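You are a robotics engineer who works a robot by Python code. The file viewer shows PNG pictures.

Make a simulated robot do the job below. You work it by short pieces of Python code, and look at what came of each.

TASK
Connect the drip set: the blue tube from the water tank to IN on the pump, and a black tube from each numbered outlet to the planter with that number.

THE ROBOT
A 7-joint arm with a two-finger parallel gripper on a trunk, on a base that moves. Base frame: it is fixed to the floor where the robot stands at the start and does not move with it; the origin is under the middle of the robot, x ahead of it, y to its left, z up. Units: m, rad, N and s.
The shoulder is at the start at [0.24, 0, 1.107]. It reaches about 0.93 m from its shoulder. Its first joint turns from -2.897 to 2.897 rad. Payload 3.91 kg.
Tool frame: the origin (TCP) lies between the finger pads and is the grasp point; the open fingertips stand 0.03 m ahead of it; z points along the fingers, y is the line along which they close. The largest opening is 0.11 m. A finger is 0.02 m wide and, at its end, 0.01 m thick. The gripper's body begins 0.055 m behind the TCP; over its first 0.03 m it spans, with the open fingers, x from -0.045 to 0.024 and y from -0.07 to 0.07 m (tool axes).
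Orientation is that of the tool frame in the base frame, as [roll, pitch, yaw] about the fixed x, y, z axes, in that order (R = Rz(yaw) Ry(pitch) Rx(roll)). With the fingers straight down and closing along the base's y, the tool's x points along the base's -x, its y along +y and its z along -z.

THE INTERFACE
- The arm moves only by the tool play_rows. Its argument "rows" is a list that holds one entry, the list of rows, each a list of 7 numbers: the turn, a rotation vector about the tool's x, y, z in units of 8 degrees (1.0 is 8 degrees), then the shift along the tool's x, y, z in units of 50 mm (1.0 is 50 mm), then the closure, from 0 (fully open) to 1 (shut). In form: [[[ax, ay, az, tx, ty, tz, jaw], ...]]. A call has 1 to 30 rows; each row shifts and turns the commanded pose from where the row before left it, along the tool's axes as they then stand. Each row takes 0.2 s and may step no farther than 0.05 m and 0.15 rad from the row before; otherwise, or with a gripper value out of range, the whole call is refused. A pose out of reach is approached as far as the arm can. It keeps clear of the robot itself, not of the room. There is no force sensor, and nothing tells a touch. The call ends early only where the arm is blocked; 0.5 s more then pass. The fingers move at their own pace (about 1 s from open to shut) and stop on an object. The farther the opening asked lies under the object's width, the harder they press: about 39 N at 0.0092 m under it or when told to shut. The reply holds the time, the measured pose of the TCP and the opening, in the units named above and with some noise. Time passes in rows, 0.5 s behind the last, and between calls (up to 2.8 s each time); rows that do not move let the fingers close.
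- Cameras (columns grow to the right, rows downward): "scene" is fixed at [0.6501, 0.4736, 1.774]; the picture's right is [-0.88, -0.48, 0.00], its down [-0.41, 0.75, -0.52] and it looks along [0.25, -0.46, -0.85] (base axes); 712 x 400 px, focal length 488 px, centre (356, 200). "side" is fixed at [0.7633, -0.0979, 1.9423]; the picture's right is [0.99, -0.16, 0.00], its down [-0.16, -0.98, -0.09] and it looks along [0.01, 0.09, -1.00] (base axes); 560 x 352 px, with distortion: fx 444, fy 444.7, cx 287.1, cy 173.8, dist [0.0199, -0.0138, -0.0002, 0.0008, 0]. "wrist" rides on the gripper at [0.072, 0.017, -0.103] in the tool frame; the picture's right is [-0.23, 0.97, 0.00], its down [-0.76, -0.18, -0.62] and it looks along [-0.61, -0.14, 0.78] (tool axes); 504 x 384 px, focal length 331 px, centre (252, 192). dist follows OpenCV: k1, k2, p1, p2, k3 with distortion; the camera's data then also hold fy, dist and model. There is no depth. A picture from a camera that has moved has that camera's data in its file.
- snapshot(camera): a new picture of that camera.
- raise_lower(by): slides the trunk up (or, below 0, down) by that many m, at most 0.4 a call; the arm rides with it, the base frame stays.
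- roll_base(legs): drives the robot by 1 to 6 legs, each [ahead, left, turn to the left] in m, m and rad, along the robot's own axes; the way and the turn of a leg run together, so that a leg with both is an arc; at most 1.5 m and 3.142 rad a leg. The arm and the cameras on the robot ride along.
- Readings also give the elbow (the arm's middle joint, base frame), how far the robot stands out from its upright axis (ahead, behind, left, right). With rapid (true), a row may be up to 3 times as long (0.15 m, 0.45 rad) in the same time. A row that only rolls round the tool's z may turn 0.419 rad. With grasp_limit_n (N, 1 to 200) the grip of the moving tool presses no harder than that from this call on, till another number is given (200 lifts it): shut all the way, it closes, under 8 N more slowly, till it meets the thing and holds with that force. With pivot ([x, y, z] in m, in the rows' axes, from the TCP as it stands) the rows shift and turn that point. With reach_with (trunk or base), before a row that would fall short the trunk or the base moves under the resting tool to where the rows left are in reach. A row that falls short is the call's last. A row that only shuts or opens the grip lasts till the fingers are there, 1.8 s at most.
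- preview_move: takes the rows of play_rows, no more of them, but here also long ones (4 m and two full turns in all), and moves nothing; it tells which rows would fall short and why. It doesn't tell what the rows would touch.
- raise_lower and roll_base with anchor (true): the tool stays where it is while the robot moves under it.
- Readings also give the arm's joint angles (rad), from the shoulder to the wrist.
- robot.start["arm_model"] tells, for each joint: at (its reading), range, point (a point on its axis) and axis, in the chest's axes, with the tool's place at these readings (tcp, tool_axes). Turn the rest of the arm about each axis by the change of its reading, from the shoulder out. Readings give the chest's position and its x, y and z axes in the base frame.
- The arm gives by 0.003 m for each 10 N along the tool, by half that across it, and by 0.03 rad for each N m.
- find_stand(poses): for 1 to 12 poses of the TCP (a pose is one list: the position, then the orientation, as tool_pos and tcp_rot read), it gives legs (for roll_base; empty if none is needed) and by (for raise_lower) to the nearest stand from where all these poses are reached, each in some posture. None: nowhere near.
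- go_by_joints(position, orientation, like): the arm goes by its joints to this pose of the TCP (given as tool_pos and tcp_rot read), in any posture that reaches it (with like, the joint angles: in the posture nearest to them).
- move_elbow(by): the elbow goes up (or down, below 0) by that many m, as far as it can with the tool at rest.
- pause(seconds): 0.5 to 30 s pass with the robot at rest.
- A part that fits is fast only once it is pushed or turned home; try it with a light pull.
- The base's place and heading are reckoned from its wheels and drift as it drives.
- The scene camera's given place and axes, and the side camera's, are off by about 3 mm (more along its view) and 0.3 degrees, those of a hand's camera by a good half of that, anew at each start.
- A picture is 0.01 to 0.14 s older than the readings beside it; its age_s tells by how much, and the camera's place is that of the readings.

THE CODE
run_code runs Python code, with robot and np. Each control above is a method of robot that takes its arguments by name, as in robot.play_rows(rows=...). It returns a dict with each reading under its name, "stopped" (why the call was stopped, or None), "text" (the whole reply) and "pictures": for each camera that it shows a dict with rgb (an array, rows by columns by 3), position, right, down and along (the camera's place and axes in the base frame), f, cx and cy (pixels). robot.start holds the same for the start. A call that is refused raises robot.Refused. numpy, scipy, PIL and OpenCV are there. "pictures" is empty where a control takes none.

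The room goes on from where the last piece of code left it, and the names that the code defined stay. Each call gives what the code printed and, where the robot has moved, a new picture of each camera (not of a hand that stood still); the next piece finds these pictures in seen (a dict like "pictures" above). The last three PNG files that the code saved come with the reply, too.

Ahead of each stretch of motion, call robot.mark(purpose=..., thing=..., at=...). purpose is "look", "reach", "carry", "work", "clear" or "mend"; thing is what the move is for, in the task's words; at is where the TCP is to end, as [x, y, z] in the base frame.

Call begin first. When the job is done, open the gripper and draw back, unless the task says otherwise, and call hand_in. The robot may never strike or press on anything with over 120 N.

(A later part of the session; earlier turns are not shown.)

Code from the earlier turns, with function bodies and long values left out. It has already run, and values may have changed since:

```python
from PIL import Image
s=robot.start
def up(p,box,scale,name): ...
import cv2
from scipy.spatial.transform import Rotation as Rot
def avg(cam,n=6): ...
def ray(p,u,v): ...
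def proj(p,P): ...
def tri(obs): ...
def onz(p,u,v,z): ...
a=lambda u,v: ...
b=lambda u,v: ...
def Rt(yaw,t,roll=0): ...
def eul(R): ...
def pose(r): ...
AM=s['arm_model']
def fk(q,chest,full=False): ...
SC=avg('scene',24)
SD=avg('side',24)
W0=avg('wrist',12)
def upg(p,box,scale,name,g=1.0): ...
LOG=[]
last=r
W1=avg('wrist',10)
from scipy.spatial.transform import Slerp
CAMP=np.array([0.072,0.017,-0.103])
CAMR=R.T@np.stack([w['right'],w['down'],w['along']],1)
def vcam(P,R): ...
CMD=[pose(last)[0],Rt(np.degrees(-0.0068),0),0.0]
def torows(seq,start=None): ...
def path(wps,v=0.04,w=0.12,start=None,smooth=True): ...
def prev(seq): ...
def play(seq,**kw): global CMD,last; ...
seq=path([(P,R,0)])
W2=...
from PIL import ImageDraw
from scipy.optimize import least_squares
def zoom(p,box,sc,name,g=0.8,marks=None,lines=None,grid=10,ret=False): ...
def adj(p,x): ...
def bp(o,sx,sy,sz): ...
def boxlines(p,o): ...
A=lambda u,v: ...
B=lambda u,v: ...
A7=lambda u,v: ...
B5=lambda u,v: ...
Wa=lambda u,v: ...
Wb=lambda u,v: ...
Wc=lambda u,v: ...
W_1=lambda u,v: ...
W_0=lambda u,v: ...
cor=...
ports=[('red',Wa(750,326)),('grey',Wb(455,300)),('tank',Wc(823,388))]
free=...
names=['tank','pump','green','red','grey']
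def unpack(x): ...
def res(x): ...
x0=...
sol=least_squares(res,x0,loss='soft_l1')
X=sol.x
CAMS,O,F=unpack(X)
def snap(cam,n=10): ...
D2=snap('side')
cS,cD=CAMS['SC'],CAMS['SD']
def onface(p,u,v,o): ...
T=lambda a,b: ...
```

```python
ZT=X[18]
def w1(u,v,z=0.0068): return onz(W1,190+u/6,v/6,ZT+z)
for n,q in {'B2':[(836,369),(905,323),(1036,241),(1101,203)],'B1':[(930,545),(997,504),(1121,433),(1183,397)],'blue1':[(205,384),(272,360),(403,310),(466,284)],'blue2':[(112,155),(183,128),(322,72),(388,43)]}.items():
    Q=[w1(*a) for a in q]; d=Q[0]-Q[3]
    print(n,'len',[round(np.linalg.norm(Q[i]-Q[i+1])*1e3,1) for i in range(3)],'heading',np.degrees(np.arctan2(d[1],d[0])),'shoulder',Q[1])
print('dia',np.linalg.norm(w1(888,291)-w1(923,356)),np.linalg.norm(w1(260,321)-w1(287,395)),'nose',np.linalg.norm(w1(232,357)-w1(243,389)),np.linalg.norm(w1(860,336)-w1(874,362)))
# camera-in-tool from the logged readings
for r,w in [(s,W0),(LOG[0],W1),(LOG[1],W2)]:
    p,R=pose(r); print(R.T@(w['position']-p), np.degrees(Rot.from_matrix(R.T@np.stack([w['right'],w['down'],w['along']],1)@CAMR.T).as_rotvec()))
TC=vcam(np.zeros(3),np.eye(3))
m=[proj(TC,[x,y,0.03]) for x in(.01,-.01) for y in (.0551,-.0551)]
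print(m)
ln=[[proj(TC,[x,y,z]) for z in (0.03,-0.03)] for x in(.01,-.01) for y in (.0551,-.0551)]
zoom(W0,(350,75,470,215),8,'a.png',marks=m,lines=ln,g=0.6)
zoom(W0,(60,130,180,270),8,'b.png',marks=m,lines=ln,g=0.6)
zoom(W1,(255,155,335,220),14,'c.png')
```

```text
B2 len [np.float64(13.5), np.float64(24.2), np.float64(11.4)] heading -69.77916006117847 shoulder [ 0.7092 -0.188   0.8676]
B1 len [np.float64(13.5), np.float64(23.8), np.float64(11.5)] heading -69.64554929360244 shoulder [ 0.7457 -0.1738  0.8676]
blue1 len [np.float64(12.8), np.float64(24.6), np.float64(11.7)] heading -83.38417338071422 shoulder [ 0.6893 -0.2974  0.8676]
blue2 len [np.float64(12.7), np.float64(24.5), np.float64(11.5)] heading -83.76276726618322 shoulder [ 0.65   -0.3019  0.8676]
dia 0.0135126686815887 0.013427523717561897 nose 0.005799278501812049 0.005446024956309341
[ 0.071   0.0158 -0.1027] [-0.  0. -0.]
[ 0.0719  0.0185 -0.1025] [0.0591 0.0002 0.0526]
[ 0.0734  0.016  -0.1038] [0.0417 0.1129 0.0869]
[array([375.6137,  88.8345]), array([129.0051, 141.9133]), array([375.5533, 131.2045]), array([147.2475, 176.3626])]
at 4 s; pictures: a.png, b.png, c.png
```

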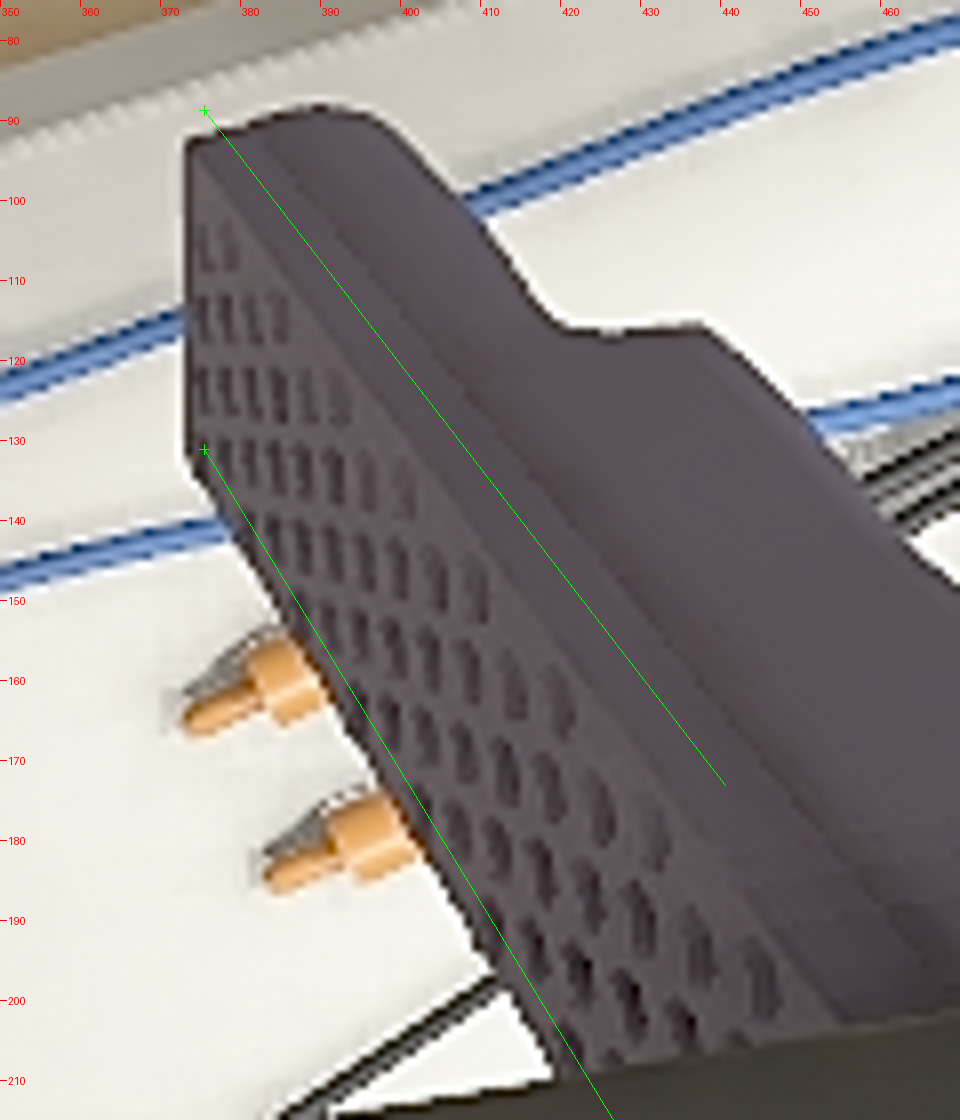

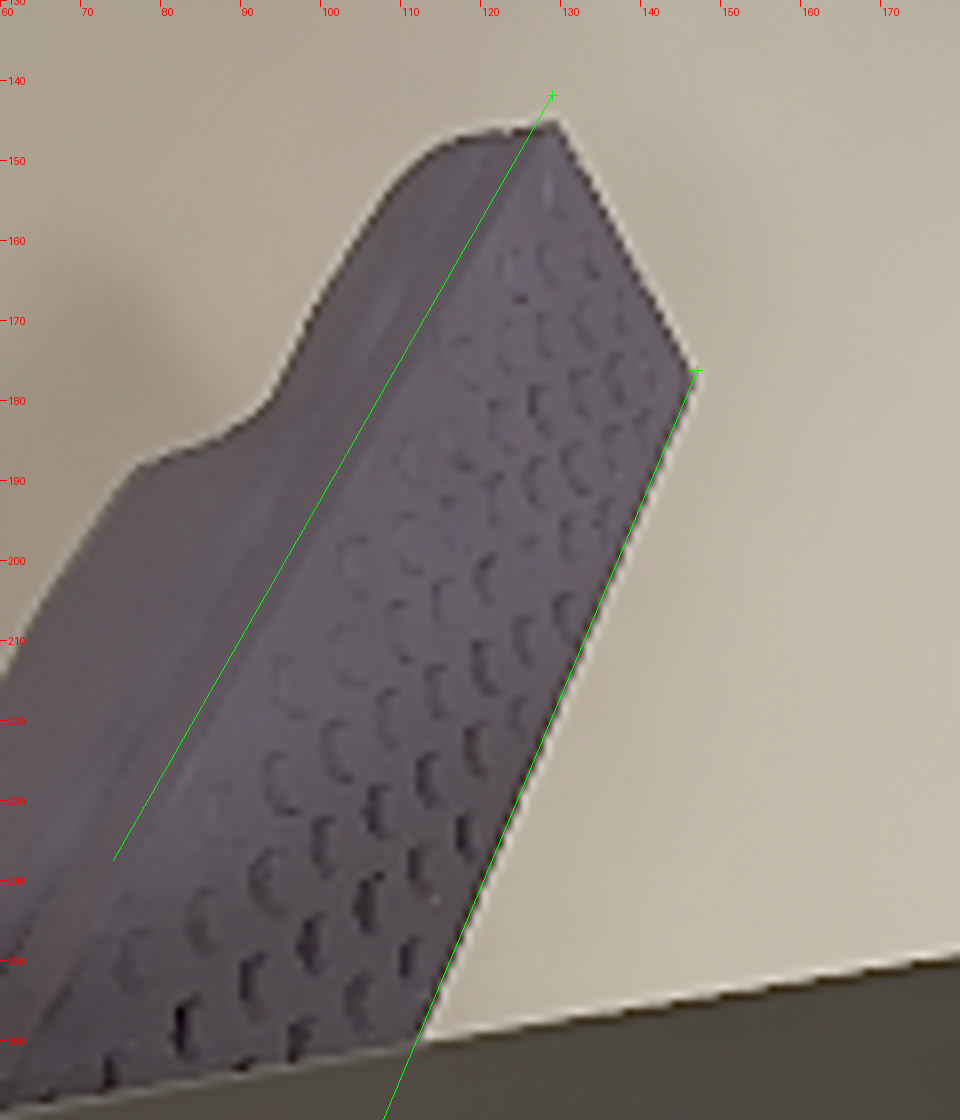

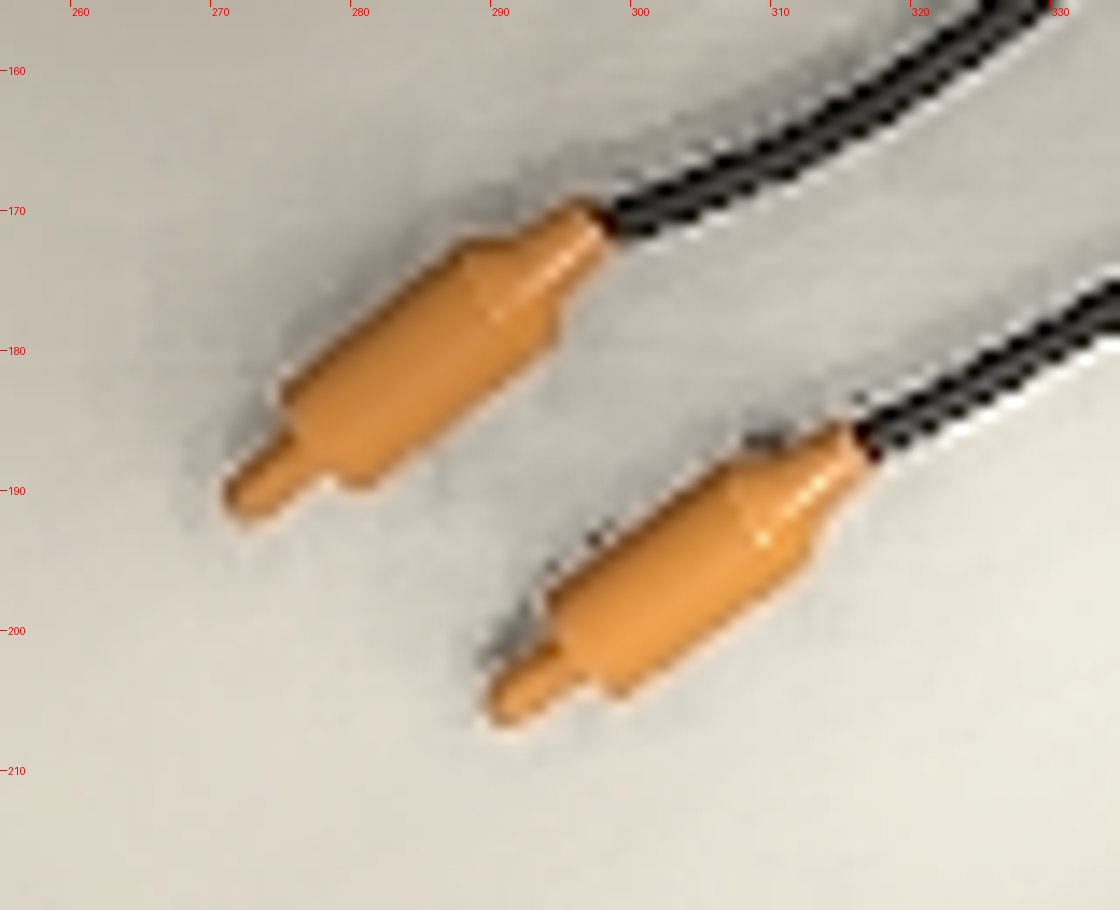

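```python
print(W2['position'])
YAWT=O['pump']['yaw']; PF=bp(O['pump'],-1,0,0)
EU=np.array([np.cos(YAWT),np.sin(YAWT),0]); EV=np.array([-np.sin(YAWT),np.cos(YAWT),0]); EZ=np.array([0,0,1.])
def uv(P): d=np.array(P)-PF; return np.array([d@EU,d@EV,d[2]])
def xy(u,v,h=0): return PF+u*EU+v*EV+h*EZ
O0={k:dict(v) for k,v in O.items()}
def boxpts(lo,hi,st=0.008):
    g=[np.linspace(a,b,max(2,int(np.ceil((b-a)/st))+1)) for a,b in zip(lo,hi)]
    M=np.stack(np.meshgrid(*g),-1).reshape(-1,3)
    return M[np.any(np.isclose(M,lo)|np.isclose(M,hi),1)]
def sph(c,r,n=150):
    i=np.arange(n)+.5; ph=np.arccos(1-2*i/n); th=np.pi*(1+5**.5)*i
    return np.array(c)+r*np.stack([np.cos(th)*np.sin(ph),np.sin(th)*np.sin(ph),np.cos(ph)],1)
HB={'rail':boxpts([-.02,-.07,-.085],[.024,.07,-.055]),'boss':boxpts([-.045,-.016,-.085],[-.01,.016,-.055]),'housing':boxpts([-.03,-.05,-.135],[.03,.05,-.085]),
'wrist':np.r_[sph([0,0,-.15],.042),sph([0,0,-.205],.055)],'cam':np.r_[sph(CAMP-0.014*CAMR[:,2],.028),sph([.06,.01,-.14],.018)]}
def handpts(gap):
    f=np.r_[boxpts([-.0095,gap/2,.005],[.0095,gap/2+.009,.03],.005),boxpts([-.01,gap/2,-.055],[.01,gap/2+.017,.005],.006)]
    return dict(HB,fingers=np.r_[f,f*[1,-1,1]])
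def sdbox(Q,o):
    c,s_=np.cos(o['yaw']),np.sin(o['yaw']); d=Q-[o['x'],o['y'],o['z']+o['h']/2]
    l=np.abs(np.stack([c*d[:,0]+s_*d[:,1],-s_*d[:,0]+c*d[:,1],d[:,2]],1))-[o['d']/2,o['w']/2,o['h']/2]
    return np.linalg.norm(np.maximum(l,0),axis=1)+np.minimum(l.max(1),0)
def sdplant(Q,o):
    h=Q[:,2]-o['z']; r=np.hypot(Q[:,0]-o['x'],Q[:,1]-o['y'])
    dr=r-np.interp(h,[.09,.15,.22,.26],[.013,.028,.040,.043]); dz=h-.262
    return np.where(dz>0,np.hypot(np.maximum(dr,0),dz),dr)
def sdall(Q,OO):
    D={n:sdbox(Q,o) for n,o in OO.items()}
    for n in('red','green','grey'): D[n+'plant']=sdplant(Q,OO[n])
    t=OO['tank']; D['cap']=sdbox(Q,dict(t,d=.045,w=.045,h=.185))
    d=Q-PF; D['table']=np.where(d@EU>-0.47,d[:,2],1); D['rwall']=d@EV+0.49; D['bwall']=0.15-d@EU
    return D
QL=np.array(AM['range'])
def ik(P,R,q,chest,it=30):
    q=np.array(q,float)
    for k in range(it):
        p,r_=fk(q,chest); e=np.r_[P-p,Rot.from_matrix(R@r_.T).as_rotvec()]
        if np.abs(e).max()<2e-4: break
        J=np.zeros((6,7))
        Rr=np.eye(3);t=np.zeros(3)
        for i in range(7):
            a=np.array(AM['axis'][i]);a/=np.linalg.norm(a);pp=np.array(AM['point'][i])
            aw=Rr@a;pw=Rr@pp+t+chest; J[:,i]=np.r_[np.cross(aw,p-pw),aw]
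            Ri=Rot.from_rotvec(a*(q[i]-AM['at'][i])).as_matrix(); t=t+Rr@(pp-Ri@pp);Rr=Rr@Ri
        m=np.minimum(q-QL[:,0],QL[:,1]-q); Wt=np.diag(np.clip(m/0.25,0.02,1))
        q=np.clip(q+Wt@J.T@np.linalg.solve(J@Wt@J.T+1e-5*np.eye(6),e),QL[:,0],QL[:,1])
    return q,np.abs(e).max()
def clear(seq,OO=None,lim=0.02,q=None,chest=None,skip=(),gap=None,show=True):
    OO=OO or O; q=np.array(q if q is not None else last['joint angles']); chest=np.array(chest if chest is not None else last['chest position']); out={}; worst=0
    for i,(P,R,j) in enumerate(seq):
        q,e=ik(P,R,q,chest); worst=max(worst,e); pts=fk(q,chest,True)[2]
        parts={k:(v@R.T+P,0) for k,v in handpts(gap if gap is not None else max(0.0,0.11*(1-j))).items()}
        parts['forearm']=(np.linspace(pts[4],pts[5],14),0.04); parts['elbow']=(np.linspace(pts[3],pts[4],5),0.07); parts['upper']=(np.linspace(pts[1],pts[3],10),0.06)
        for k,(Q,rad) in parts.items():
            for n,d in sdall(Q,OO).items():
                d=d.min()-rad
                if d<lim and (k,n) not in skip and d<out.get((k,n),(9,))[0]: out[(k,n)]=(d,i)
    if show: print('clear mm:',{f'{k[0]}-{k[1]}':(round(float(v[0])*1e3),v[1]) for k,v in out.items()},'ik',round(worst,4),'q',np.round(q,2),'elbow',pts[3])
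    return q
clear(seq,q=LOG[0]['joint angles'])
RP=0.0067; GB=0.0155
def dirv(a): return np.array([np.cos(np.radians(a)),np.sin(np.radians(a)),0])
def jaw(g): return 1-g/0.11
def grasp_pose(sh,head,t,clr=0.0006):
    R=Rt(head,t); G=np.array([sh[0],sh[1],ZT+RP])-GB*dirv(head)
    gz=0.03-(RP-clr-0.0095*np.sin(np.radians(t)))/np.cos(np.radians(t))
    return G-gz*R[:,2],R,gz
Q=[onz(W1,255+u/14,155+v/14,ZT+RP) for u,v in [(490,718),(582,648),(768,512),(862,440)]]
d=Q[0]-Q[3]; head=np.degrees(np.arctan2(d[1],d[0])); sh=(Q[1]+Q[2])/2+0.0121*dirv(head); print(sh,head)
Pg,Rg,gz=grasp_pose(sh,head,13); print(Pg,gz)
seq=path([((0.82,-0.205,0.985),Rt(-35,18),0.5),(Pg-0.04*Rg[:,2],Rg,jaw(0.032))]); clear(seq); prev(seq)
```

```text
[ 0.5648 -0.1549  1.0582]
clear mm: {} ik 0.0 q [-0.49  2.09  1.44  2.5   1.45  1.73  0.54] elbow [0.6819 0.1639 1.2908]
[ 0.8993 -0.2639  0.8675] -56.75711487921037
[ 0.8876 -0.246   0.8928] 0.025932792758153158
clear mm: {'elbow-redplant': (-55, 13), 'forearm-redplant': (-25, 13)} ik 0.0 q [-0.36  1.64  1.57  1.7   1.58  1.34  2.78] elbow [0.7403 0.1424 1.1338]
14 rows: every row is in reach
at 4 s; pictures: scene, wrist, side
```

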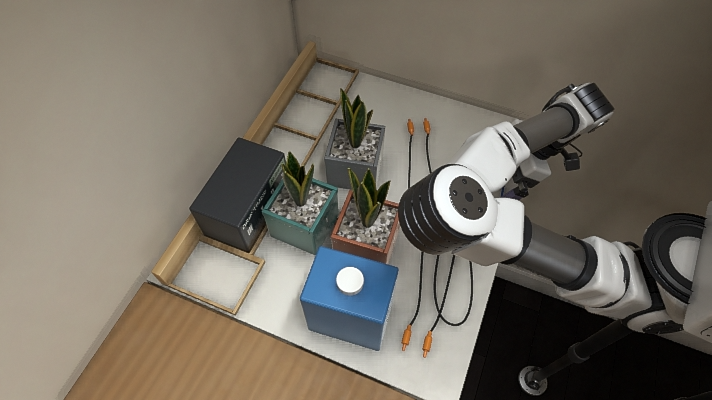

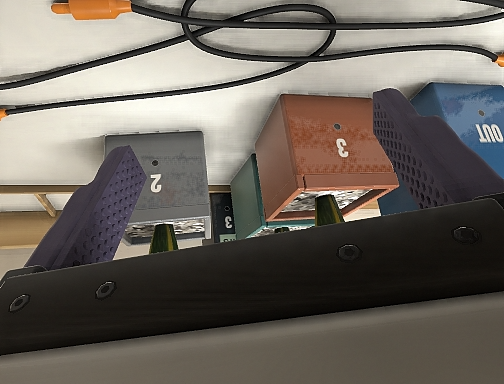

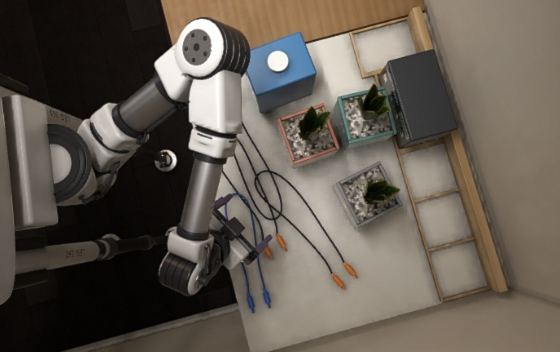

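```python
def selfmotion(P,R,chest,q0=None):
    q,e=ik(P,R,q0 if q0 is not None else last['joint angles'],chest,100)
    if e>1e-3: return []
    out=[q]
    for sg in (1,-1):
        qq=q.copy()
        for k in range(40):
            Jn=np.zeros((6,7)); p,r_=fk(qq,chest)
            for i in range(7):
                dq=qq.copy();dq[i]+=1e-5;p2,r2=fk(dq,chest);Jn[:,i]=np.r_[p2-p,Rot.from_matrix(r2@r_.T).as_rotvec()]/1e-5
            n=np.linalg.svd(Jn)[2][-1]; n*=np.sign(n[2])*sg
            qn=qq+0.05*n
            if np.any(qn<QL[:,0]+.02) or np.any(qn>QL[:,1]-.02): break
            qq,e=ik(P,R,qn,chest); out.append(qq)
    return sorted(out,key=lambda q:q[2])
def high(P,R,chest,q2=2.05,q0=None):
    S=selfmotion(P,R,chest,q0)
    if not S: return None
    return min(S,key=lambda q:abs(q[1]-q2)+0.02*abs(q[2]-1.2))
def ins_pose(port,head,t,gz=0.026,back=0.0):
    R=Rt(head,t); return np.array(port)-(GB+back)*dirv(head)-gz*R[:,2],R
def portof(o,v=0): return bp(o,-1,0,0)+[0,0,0.037]+v*dirv(np.degrees(o['yaw'])+90)
key={'C1':(Pg,Rg),'greyin':ins_pose(portof(O['grey']),17.6,13),'blue2':grasp_pose([0.65,-0.302],-84,22)[:2],'blue1':grasp_pose([0.689,-0.297],-84,22)[:2],'B2':grasp_pose([0.709,-0.188],-70,13)[:2],
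'A2':grasp_pose([0.647,0.207],100,13)[:2],'tank':ins_pose(portof(O['tank']),11.8,22,back=0.03),'IN':ins_pose(portof(O['pump'],0.069),5.9,13),'p3':ins_pose(portof(O['pump'],-0.069),5.9,13),'greenin':ins_pose(portof(O['green']),3.7,13)}
ch0=np.array(last['chest position'])
for dx,dz in [(0,0.0),(-0.065,0.05)]:
    ch=ch0+[dx,0,dz]; print('chest',ch)
    for n,(P,R) in key.items():
        q=high(P,R,ch,q0=s['joint angles'])
        if q is None: print(n,'none'); continue
        print(n,end=' '); clear([(P,R,0.88)],q=q,chest=ch,skip=[('fingers','table')])
```

```text
chest [0.2922 0.0476 1.1081]
C1 clear mm: {} ik 0.0 q [-0.2   2.05  2.11  1.67  1.14  0.83  2.88] elbow [0.72   0.0814 1.2573]
greyin clear mm: {'fingers-grey': (5, 0)} ik 0.0 q [-0.51  2.06  1.91  1.9   1.43  1.12  1.51] elbow [0.6905 0.1768 1.2667]
blue2 clear mm: {} ik 0.0 q [-0.27  2.06  1.9   2.32  1.66  0.68  2.51] elbow [0.7124 0.1025 1.2672]
blue1 clear mm: {} ik 0.0 q [-0.32  2.05  1.91  2.24  1.56  0.67  2.69] elbow [0.7118 0.1172 1.2624]
B2 clear mm: {} ik 0.0 q [-0.57  2.05  1.84  2.36  1.52  0.85  2.61] elbow [0.6836 0.1931 1.2654]
A2 clear mm: {'rail-tank': (12, 0)} ik 0.0 q [-1.53  2.06  1.81  2.53  1.56  1.24  0.44] elbow [0.4403 0.3668 1.2712]
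tank none
IN clear mm: {'rail-pump': (17, 0), 'rail-green': (8, 0), 'rail-greenplant': (-10, 0), 'boss-pump': (12, 0), 'boss-green': (19, 0), 'housing-greenplant': (-5, 0), 'wrist-greenplant': (-18, 0), 'cam-tank': (18, 0), 'fingers-pump': (5, 0), 'fingers-green': (3, 0), 'forearm-greenplant': (-3, 0)} ik 0.0 q [-0.75  2.05  2.2   1.38  1.03  0.93  2.65] elbow [0.6525 0.2506 1.256 ]
p3 clear mm: {'rail-pump': (17, 0), 'rail-green': (8, 0), 'rail-grey': (18, 0), 'rail-greenplant': (-12, 0), 'boss-pump': (12, 0), 'boss-green': (15, 0), 'housing-greenplant': (-26, 0), 'wrist-greenplant': (-37, 0), 'cam-greenplant': (6, 0), 'fingers-pump': (5, 0), 'fingers-green': (-13, 0), 'forearm-redplant': (13, 0), 'forearm-greenplant': (-30, 0)} ik 0.0 q [-0.52  2.05  2.2   1.37  1.09  0.96  2.4 ] elbow [0.6929 0.1851 1.2547]
greenin clear mm: {'rail-red': (8, 0), 'rail-redplant': (-6, 0), 'boss-red': (16, 0), 'housing-redplant': (-32, 0), 'wrist-redplant': (-36, 0), 'cam-redplant': (-16, 0), 'fingers-green': (5, 0), 'fingers-red': (-10, 0), 'forearm-redplant': (-40, 0)} ik 0.0 q [-0.97  2.06  1.9   1.94  1.39  0.98  2.18] elbow [0.6027 0.2949 1.2674]
chest [0.2272 0.0476 1.1581]
C1 clear mm: {'elbow-redplant': (-9, 0)} ik 0.0001 q [-0.26  1.37  1.5   1.4   1.82  1.38  3.  ] elbow [0.6774 0.1035 1.0872]
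greyin clear mm: {'fingers-grey': (5, 0)} ik 0.0 q [-0.32  2.06  2.19  1.66  1.31  0.94  1.66] elbow [0.6471 0.1249 1.3082]
blue2 clear mm: {} ik 0.0 q [-0.2   2.05  2.12  2.15  1.61  0.52  2.69] elbow [0.6546 0.0828 1.3078]
blue1 clear mm: {'elbow-tank': (18, 0)} ik 0.0 q [-0.45  1.3   1.61  2.05  1.88  1.28  3.  ] elbow [0.6551 0.1653 1.0609]
B2 clear mm: {} ik 0.0 q [-0.45  2.04  2.07  2.15  1.49  0.7   2.77] elbow [0.6362 0.1625 1.3068]
A2 clear mm: {'rail-tank': (12, 0)} ik 0.0 q [-1.26  2.04  2.03  2.33  1.61  1.13  0.41] elbow [0.4566 0.3512 1.3062]
tank clear mm: {} ik 0.0 q [-1.53  2.04  1.93  2.46  1.98  0.84  1.83] elbow [0.372  0.3737 1.3081]
IN clear mm: {'rail-pump': (17, 0), 'rail-green': (8, 0), 'rail-greenplant': (-10, 0), 'boss-pump': (12, 0), 'boss-green': (19, 0), 'housing-greenplant': (-5, 0), 'wrist-greenplant': (-18, 0), 'cam-tank': (18, 0), 'fingers-pump': (5, 0), 'fingers-green': (3, 0), 'forearm-greenplant': (-3, 0)} ik 0.0 q [-0.47  1.94  2.52  1.01  0.71  0.88  2.89] elbow [0.645  0.1863 1.261 ]
p3 clear mm: {'rail-pump': (17, 0), 'rail-green': (8, 0), 'rail-grey': (18, 0), 'rail-greenplant': (-12, 0), 'boss-pump': (12, 0), 'boss-green': (15, 0), 'housing-greenplant': (-26, 0), 'wrist-greenplant': (-37, 0), 'cam-greenplant': (6, 0), 'fingers-pump': (5, 0), 'fingers-green': (-13, 0), 'forearm-redplant': (11, 0), 'forearm-greenplant': (-27, 0)} ik 0.0 q [-0.26  1.93  2.52  0.99  0.77  0.91  2.66] elbow [0.6681 0.1165 1.2575]
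greenin clear mm: {'rail-red': (8, 0), 'rail-redplant': (-6, 0), 'boss-red': (16, 0), 'housing-redplant': (-32, 0), 'wrist-redplant': (-36, 0), 'cam-redplant': (-16, 0), 'fingers-green': (5, 0), 'fingers-red': (-10, 0), 'forearm-redplant': (-40, 0)} ik 0.0 q [-0.73  2.04  2.16  1.68  1.28  0.83  2.3 ] elbow [0.5912 0.2465 1.3049]
at 4 s; pictures: none, as the robot has not moved
```

```python
def jclear(q1,gap=0.11,OO=None,lim=0.025,n=14):
    q0=np.array(last['joint angles']); ch=np.array(last['chest position']); OO=OO or O; out={}; tr=[]
    for i,a in enumerate(np.linspace(0,1,n)):
        q=q0+(np.array(q1)-q0)*a; P,R,pts=fk(q,ch,True); tr.append(P)
        parts={k:(v@R.T+P,0) for k,v in handpts(gap).items()}
        parts['forearm']=(np.linspace(pts[4],pts[5],14),0.04); parts['elbow']=(np.linspace(pts[3],pts[4],5),0.07)
        for k,(Q,rad) in parts.items():
            for m,d in sdall(Q,OO).items():
                d=d.min()-rad
                if d<lim and d<out.get((k,m),(9,))[0]: out[(k,m)]=(d,i)
    print('jclear',{f'{k[0]}-{k[1]}':(round(float(v[0])*1e3),v[1]) for k,v in out.items()},np.round(tr[::3],3).tolist())
    return min([v[0] for v in out.values()]+[1])
def goj(P,R,q):
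    global CMD,last
    r=robot.go_by_joints(position=[float(x) for x in P],orientation=eul(R),like=[float(x) for x in q]); last=r; LOG.append(r)
    CMD=[np.array(P,float),R.copy(),CMD[2]]; p,R2=pose(r)
    print('t',r['time_s'],'pos',p,'err mm',np.round((p-P)*1e3,1),'rot',np.round(np.degrees(Rot.from_matrix(R2@R.T).as_rotvec()),2),'q',r['joint angles'],'elbow',r['elbow'],'chest',r['chest position'],r['stopped'])
def campose(w):
    R=np.stack([w['right'],w['down'],w['along']],1)@CAMR.T
    R=Rot.from_matrix(R).as_matrix()
    return w['position']-R@CAMP,R
Pp=Pg-0.06*Rg[:,2]
q=high(Pp,Rg,ch0,q2=2.03,q0=s['joint angles']); print(q)
if jclear(q)>0.015:
    robot.mark(purpose="reach",thing="plug of the black tube for planter 2",at=Pg.tolist())
    goj(Pp,Rg,q)
    W3=snap('wrist'); print(campose(W3)[0]-CMD[0])
    ax=[np.array(sh)+k*dirv(head) for k in (0.013,0,-0.0243,-0.0358)]
    zoom(W3,(150,0,380,170),5,'a.png',marks=[proj(W3,a) for a in ax])
```

```text
[-0.3179  2.0395  1.8935  1.7138  1.1882  0.9997  2.8655]
jclear {} [[0.671, -0.099, 1.012], [0.697, -0.138, 0.99], [0.736, -0.176, 0.971], [0.788, -0.208, 0.958], [0.855, -0.23, 0.951]]
t 6.9 pos [ 0.8818 -0.2344  0.9513] err mm [1.6 0.3 0.1] rot [0.03 0.26 0.07] q [-0.379, 1.782, 1.644, 1.71, 1.442, 1.258, 2.796] elbow [0.7364, 0.1413, 1.1778] chest [0.2923, 0.0476, 1.1076] None
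[ 0.0009 -0.0001 -0.0005]
at 7 s; pictures: scene, wrist, side, a.png
```

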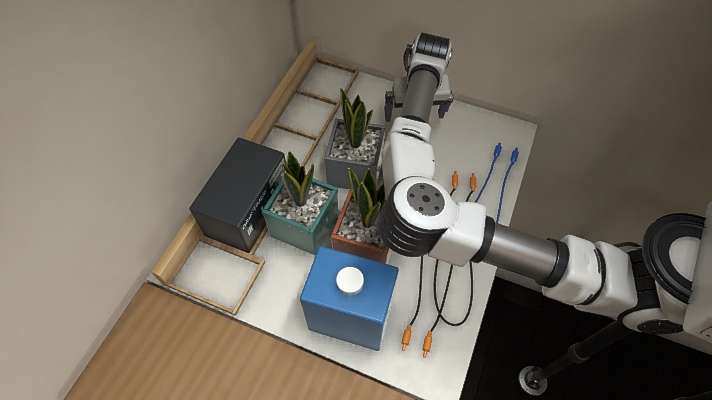

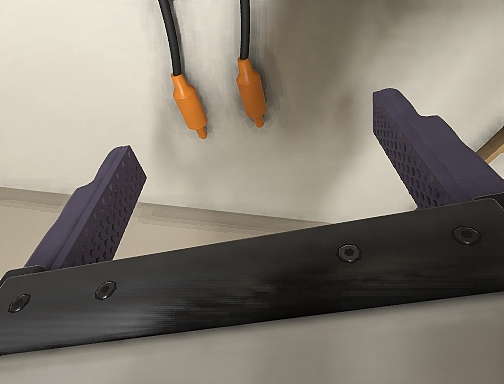

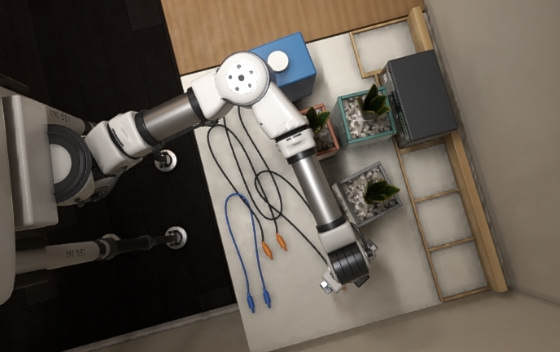

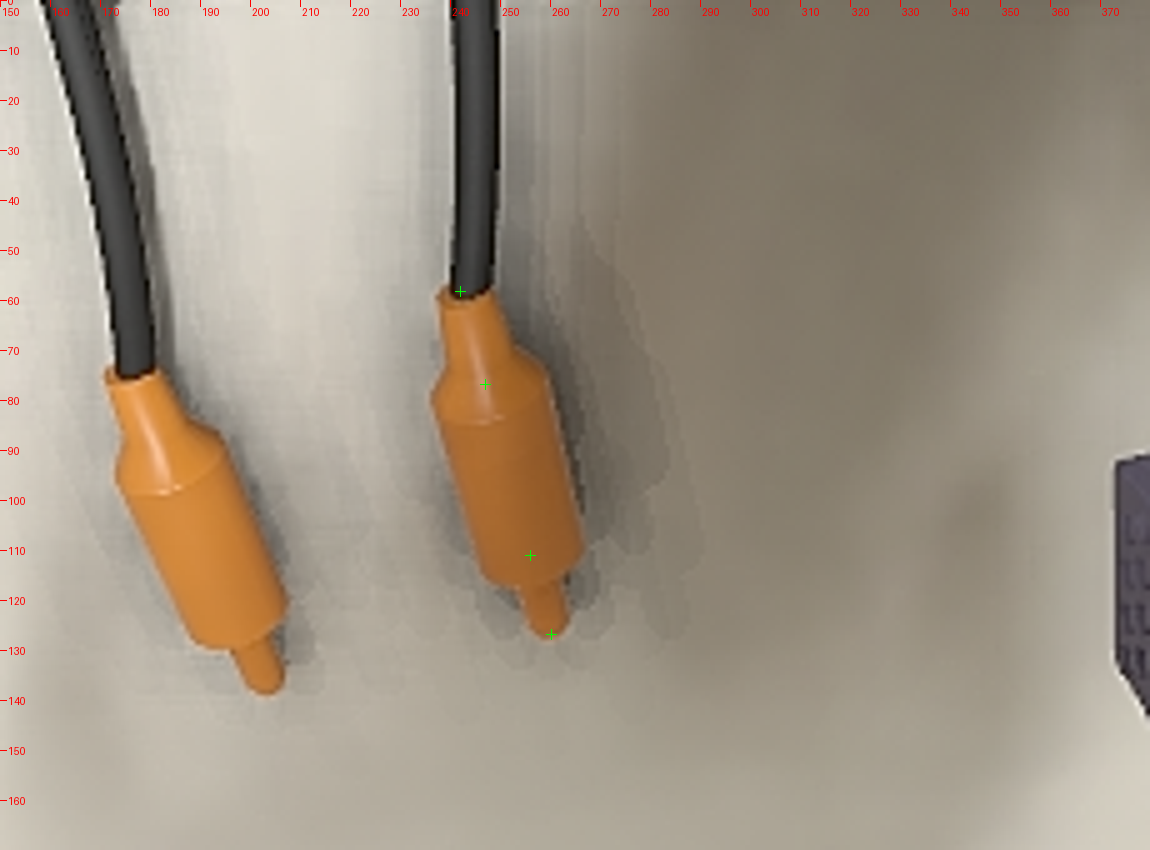

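```python
clear([tuple(CMD)],lim=0.04)
r=robot.move_elbow(by=0.09); last=r; LOG.append(r); print(r['text'])
clear([tuple(CMD),(Pg,Rg,0.8)],lim=0.04)
S3=snap('scene',6)
zoom(S3,(240,70,470,290),4,'a.png',lines=sum([boxlines(S3,O[n]) for n in ['red','grey']],[]),grid=0)
```

```text
clear mm: {'rail-grey': (38, 0), 'fingers-grey': (35, 0), 'forearm-redplant': (15, 0), 'elbow-redplant': (-15, 0)} ik 0.0 q [-0.37  1.78  1.65  1.71  1.45  1.25  2.79] elbow [0.7334 0.1433 1.1807]
time_s: 8.2
tool_pos: [0.8797, -0.2347, 0.9503]
tcp_rot: [-3.138, 0.223, 2.153]
finger_gap: 0.1103
joint angles: [-0.305, 2.093, 1.946, 1.714, 1.121, 0.956, 2.892]
elbow: [0.707, 0.1095, 1.2771]
trunk travel left (down, up): [-0.622, 0.06]
robot x, y, heading: [0.1523, 0.0477, -0.008]
stands out: [0.793, 0.34, 0.34, 0.34]
chest position: [0.2943, 0.0476, 1.1061]
chest axes: [[1.0, -0.0068, -0.0002], [0.0068, 1.0, -0.0001], [0.0002, 0.0001, 1.0]]
clear mm: {'rail-grey': (22, 1), 'fingers-grey': (35, 0), 'housing-grey': (30, 1), 'fingers-table': (1, 1), 'elbow-redplant': (30, 1)} ik 0.0 q [-0.21  2.03  2.08  1.68  1.17  0.85  2.87] elbow [0.7232 0.0862 1.2516]
at 8 s; pictures: scene, wrist, side, a.png
```

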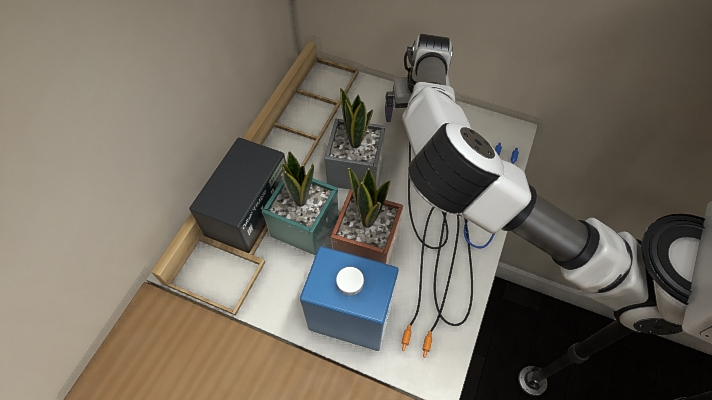

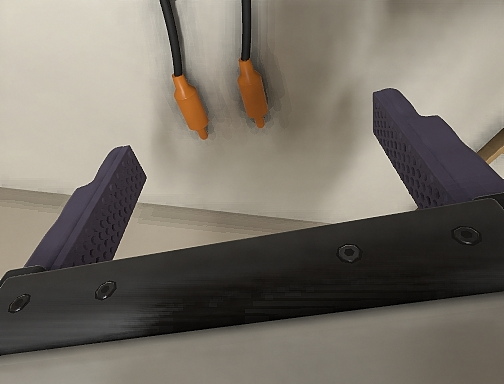

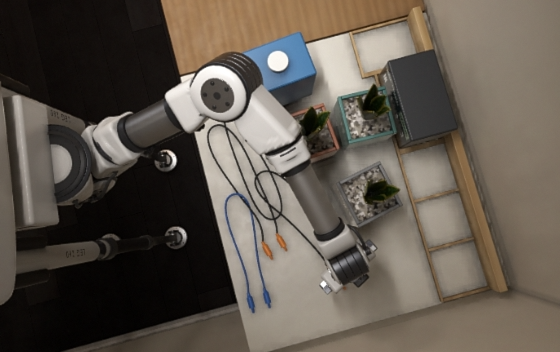

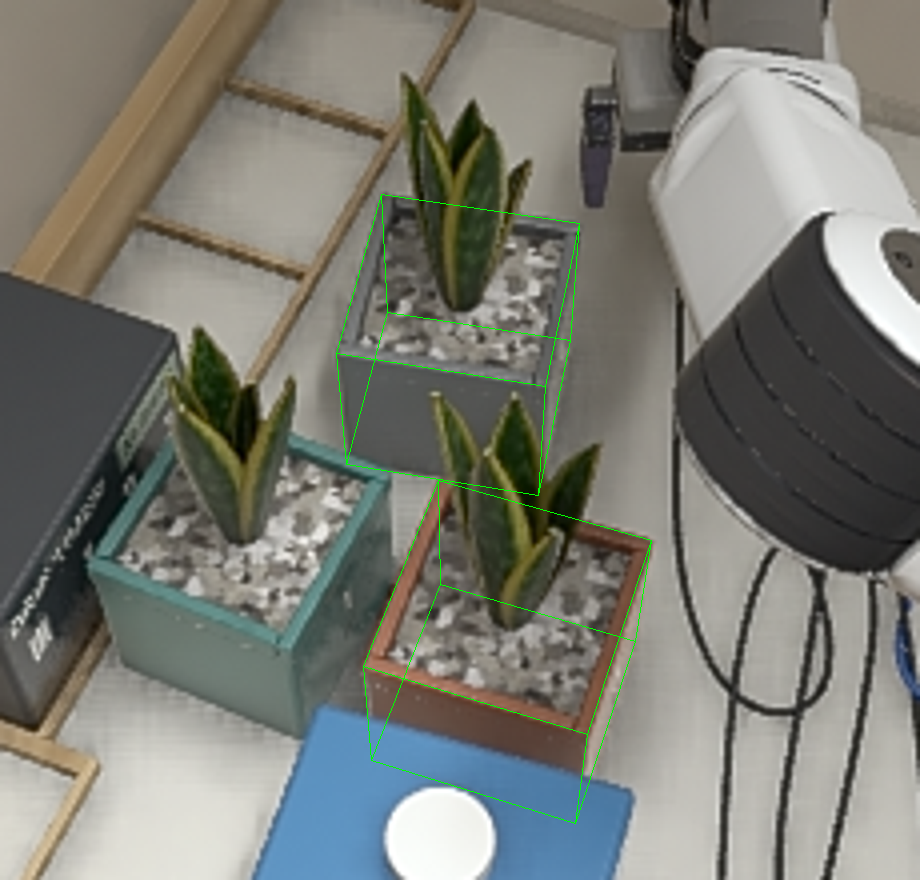

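```python
W3b=snap('wrist',2); print(campose(W3b)[0]-CMD[0])
def line(P1,R1,js,fr,start=None):
    P0,R0,_=start or CMD; sl=Slerp([0,1],Rot.from_matrix([R0,R1]))
    js=js if hasattr(js,'__len__') else [js]*len(fr)
    return [(P0+(np.array(P1)-P0)*f,sl(f).as_matrix(),j) for f,j in zip(fr,js)]
robot.mark(purpose="reach",thing="plug of the black tube for planter 2",at=Pg.tolist())
play(line(Pg,Rg,jaw(0.030),[.1,.25,.42,.58,.72,.85,.95,1]))
W4=snap('wrist'); print(campose(W4)[0]-CMD[0])
zoom(W4,(150,0,380,230),5,'a.png',marks=[proj(W4,a) for a in ax],g=0.6)
```

```text
[-0.0011  0.0008 -0.0005]
t 10.2 pos [ 0.888  -0.2461  0.8904] err mm [ 0.4 -0.1 -2.4] rot err deg [ 0.41 -0.11  0.13] gap 0.0298 q [-0.288, 1.869, 1.897, 1.672, 1.372, 1.019, 2.803] elbow [0.7362, 0.1125, 1.2054] stopped None
[ 0.0005  0.     -0.0023]
at 10 s; pictures: scene, wrist, side, a.png
```

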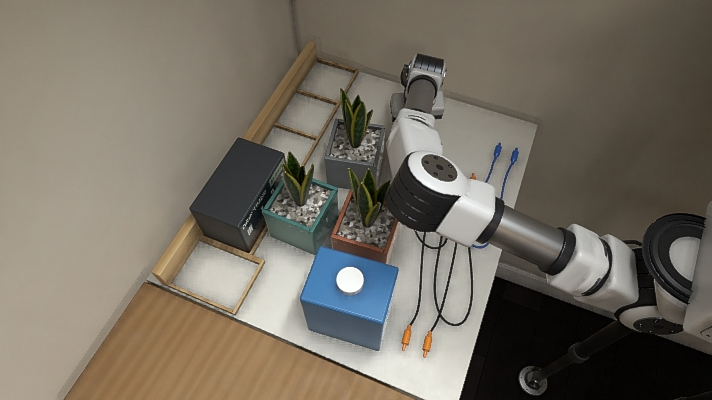

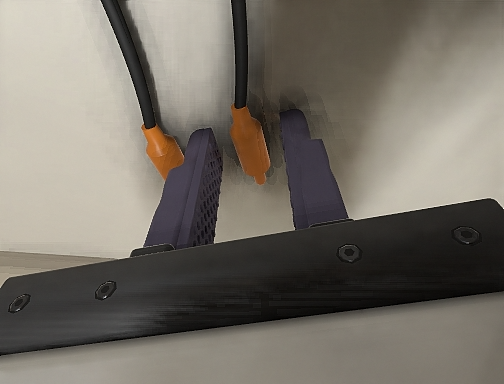

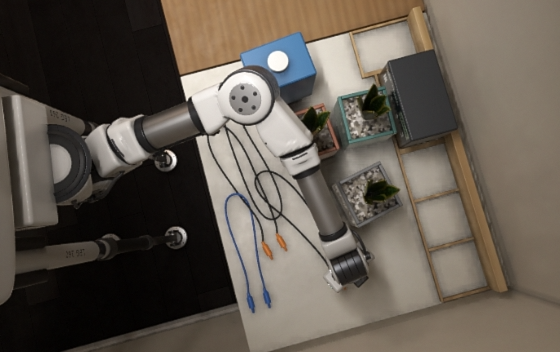

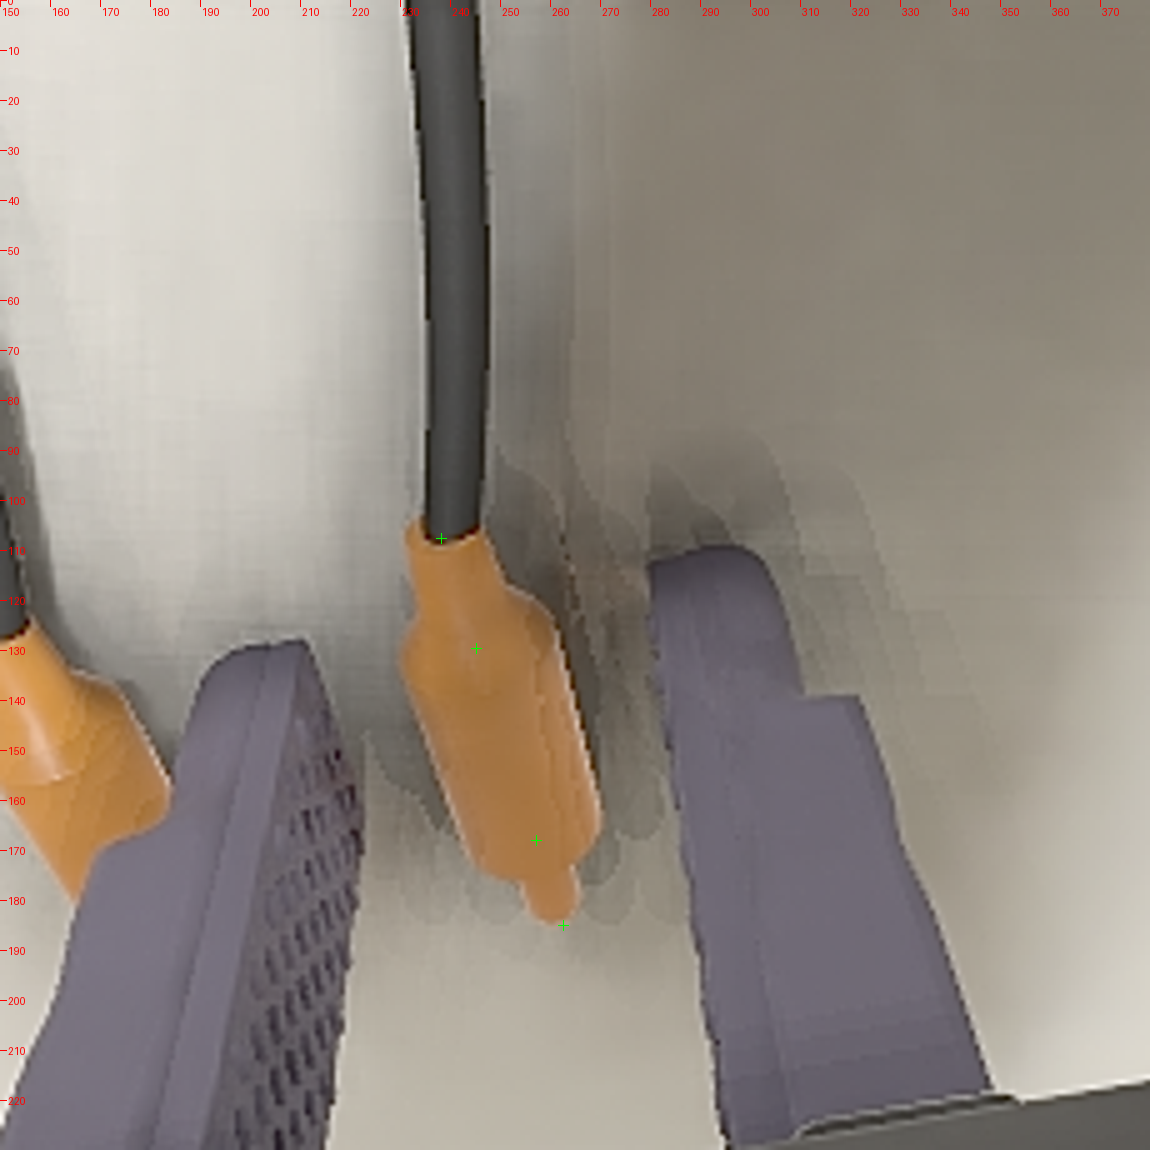

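```python
fo=[(0.1103,1,1,373.0,92.0),(0.1103,-1,1,373.2,132.5),(0.1103,1,-1,129.7,145.0),(0.1103,-1,-1,146.7,177.5),(0.0298,1,1,279.3,112.5),(0.0298,1,-1,210.7,127.8),(0.0298,-1,-1,223,163.5)]
def rf(x):
    c=adj(TC,x[:6]); r=[]
    for g,sx,sy,u,v in fo: r+=list((proj(c,[sx*x[6],sy*(g/2+x[8]),x[7]])-[u,v])/0.4)
    return np.r_[r,x[:3]/0.002,x[3:6]/0.003,(x[6]-.01)/.001,(x[7]-.03)/.001,x[8]/.0005]
so=least_squares(rf,np.r_[np.zeros(6),.01,.03,0]); print(so.x,np.round(rf(so.x),1))
# plug silhouette fit
PROF=[(0.013,0.0),(0.0125,0.0015),(0.0115,0.0024),(0.0102,0.00275),(0.0,0.00275),(0.0,RP),(-0.0243,RP),(-0.0275,0.004),(-0.0358,0.0032)]
def plugmask(p,sh,d,box,ss=4,prof=None):
    prof=prof or PROF
    a=np.cross(d,[0.01,0.02,1]);a/=np.linalg.norm(a);b=np.cross(d,a); th=np.linspace(0,2*np.pi,24,endpoint=False)
    M=np.zeros(((box[3]-box[1])*ss,(box[2]-box[0])*ss),np.uint8)
    rings=[proj(p,sh+k*d+r*(np.outer(np.cos(th),a)+np.outer(np.sin(th),b))) for k,r in prof]
    for r1,r2 in zip(rings,rings[1:]):
        q=((np.r_[r1,r2]-box[:2])*ss-0.5)*16
        cv2.fillConvexPoly(M,cv2.convexHull(np.round(q).astype(np.int32)),255,cv2.LINE_8,4)
    return cv2.resize(M.astype(np.float32)/255,None,fx=1/ss,fy=1/ss,interpolation=cv2.INTER_AREA)
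def colmask(p,col):
    x=np.asarray(p['rgb'],float); R_,G_,B_=x[...,0],x[...,1],x[...,2]
    k=(R_-B_)/(R_+B_+10) if col=='o' else (B_-R_)/(R_+B_+10)
    return np.clip((k-0.22)/0.2,0,1) if col=='o' else np.clip((k-0.05)/0.25,0,1)
from scipy.optimize import minimize
def fitplug(p,sh,head,col='o',freez=False,show=None,pad=9):
    sh=np.array(sh,float); pts=proj(p,np.array([sh+k*dirv(head) for k in (0.016,-0.037)])); 
    rad=p['f']*RP/np.linalg.norm(sh-p['position']); H,Wd=p['rgb'].shape[:2]
    box=[int(max(0,pts[:,0].min()-rad-pad)),int(max(0,pts[:,1].min()-rad-pad)),int(min(Wd,pts[:,0].max()+rad+pad)),int(min(H,pts[:,1].max()+rad+pad))]
    M=colmask(p,col)[box[1]:box[3],box[0]:box[2]]
    def st(x): return sh+np.r_[x[:2],x[3] if freez else 0]*1e-3,head+x[2]*2
    def c(x):
        s_,h=st(x); m=plugmask(p,s_,dirv(h),box); return ((m-M)**2).sum()
    x=np.zeros(4 if freez else 3)
    for sc in (2.5,0.6):
        x=minimize(c,x,method='Nelder-Mead',options=dict(initial_simplex=np.r_[[x],x+sc*np.eye(len(x))],xatol=.02,fatol=.05)).x
    s_,h=st(x)
    if show:
        m=plugmask(p,s_,dirv(h),box); cs=cv2.findContours((cv2.resize(m,None,fx=8,fy=8)>.5).astype(np.uint8),cv2.RETR_EXTERNAL,cv2.CHAIN_APPROX_SIMPLE)[0]
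        zoom(p,(box[0]-15,box[1]-15,box[2]+15,box[3]+15),7,show,lines=[(k[:,0]+.5)/8+box[:2] for k in cs],g=0.7)
    return s_,h,c(x)
for w_ in (W1,W3,W4):
    print(fitplug(w_,sh,head),fitplug(w_,sh,head,freez=True,show='a.png'))
```

```text
[ 0.0024  0.0013 -0.0022 -0.0004  0.0006  0.0026  0.0098  0.0305  0.0008] [-0.1  0.7  0.1  0.5 -1.2  0.3  0.3  1.1 -0.   0.2  0.6 -1.   0.3 -2.   1.2  0.7 -1.1 -0.1  0.2  0.9 -0.2  0.5  1.7]
(array([ 0.8988, -0.2635,  0.8675]), np.float64(-57.16342848033485), np.float64(232.59683937413232)) (array([ 0.8992, -0.2639,  0.8672]), np.float64(-57.512680403524975), np.float64(233.176164589827))
(array([ 0.8996, -0.264 ,  0.8675]), np.float64(-57.195653140107225), np.float64(45.01653238904418)) (array([ 0.9007, -0.2665,  0.8636]), np.float64(-57.15194692699796), np.float64(26.95797109739847))
(array([ 0.8992, -0.2629,  0.8675]), np.float64(-56.800694406236545), np.float64(176.81700374356953)) (array([ 0.9008, -0.2679,  0.8619]), np.float64(-57.04059551917767), np.float64(105.86787966138462))
at 10 s; pictures: a.png
```

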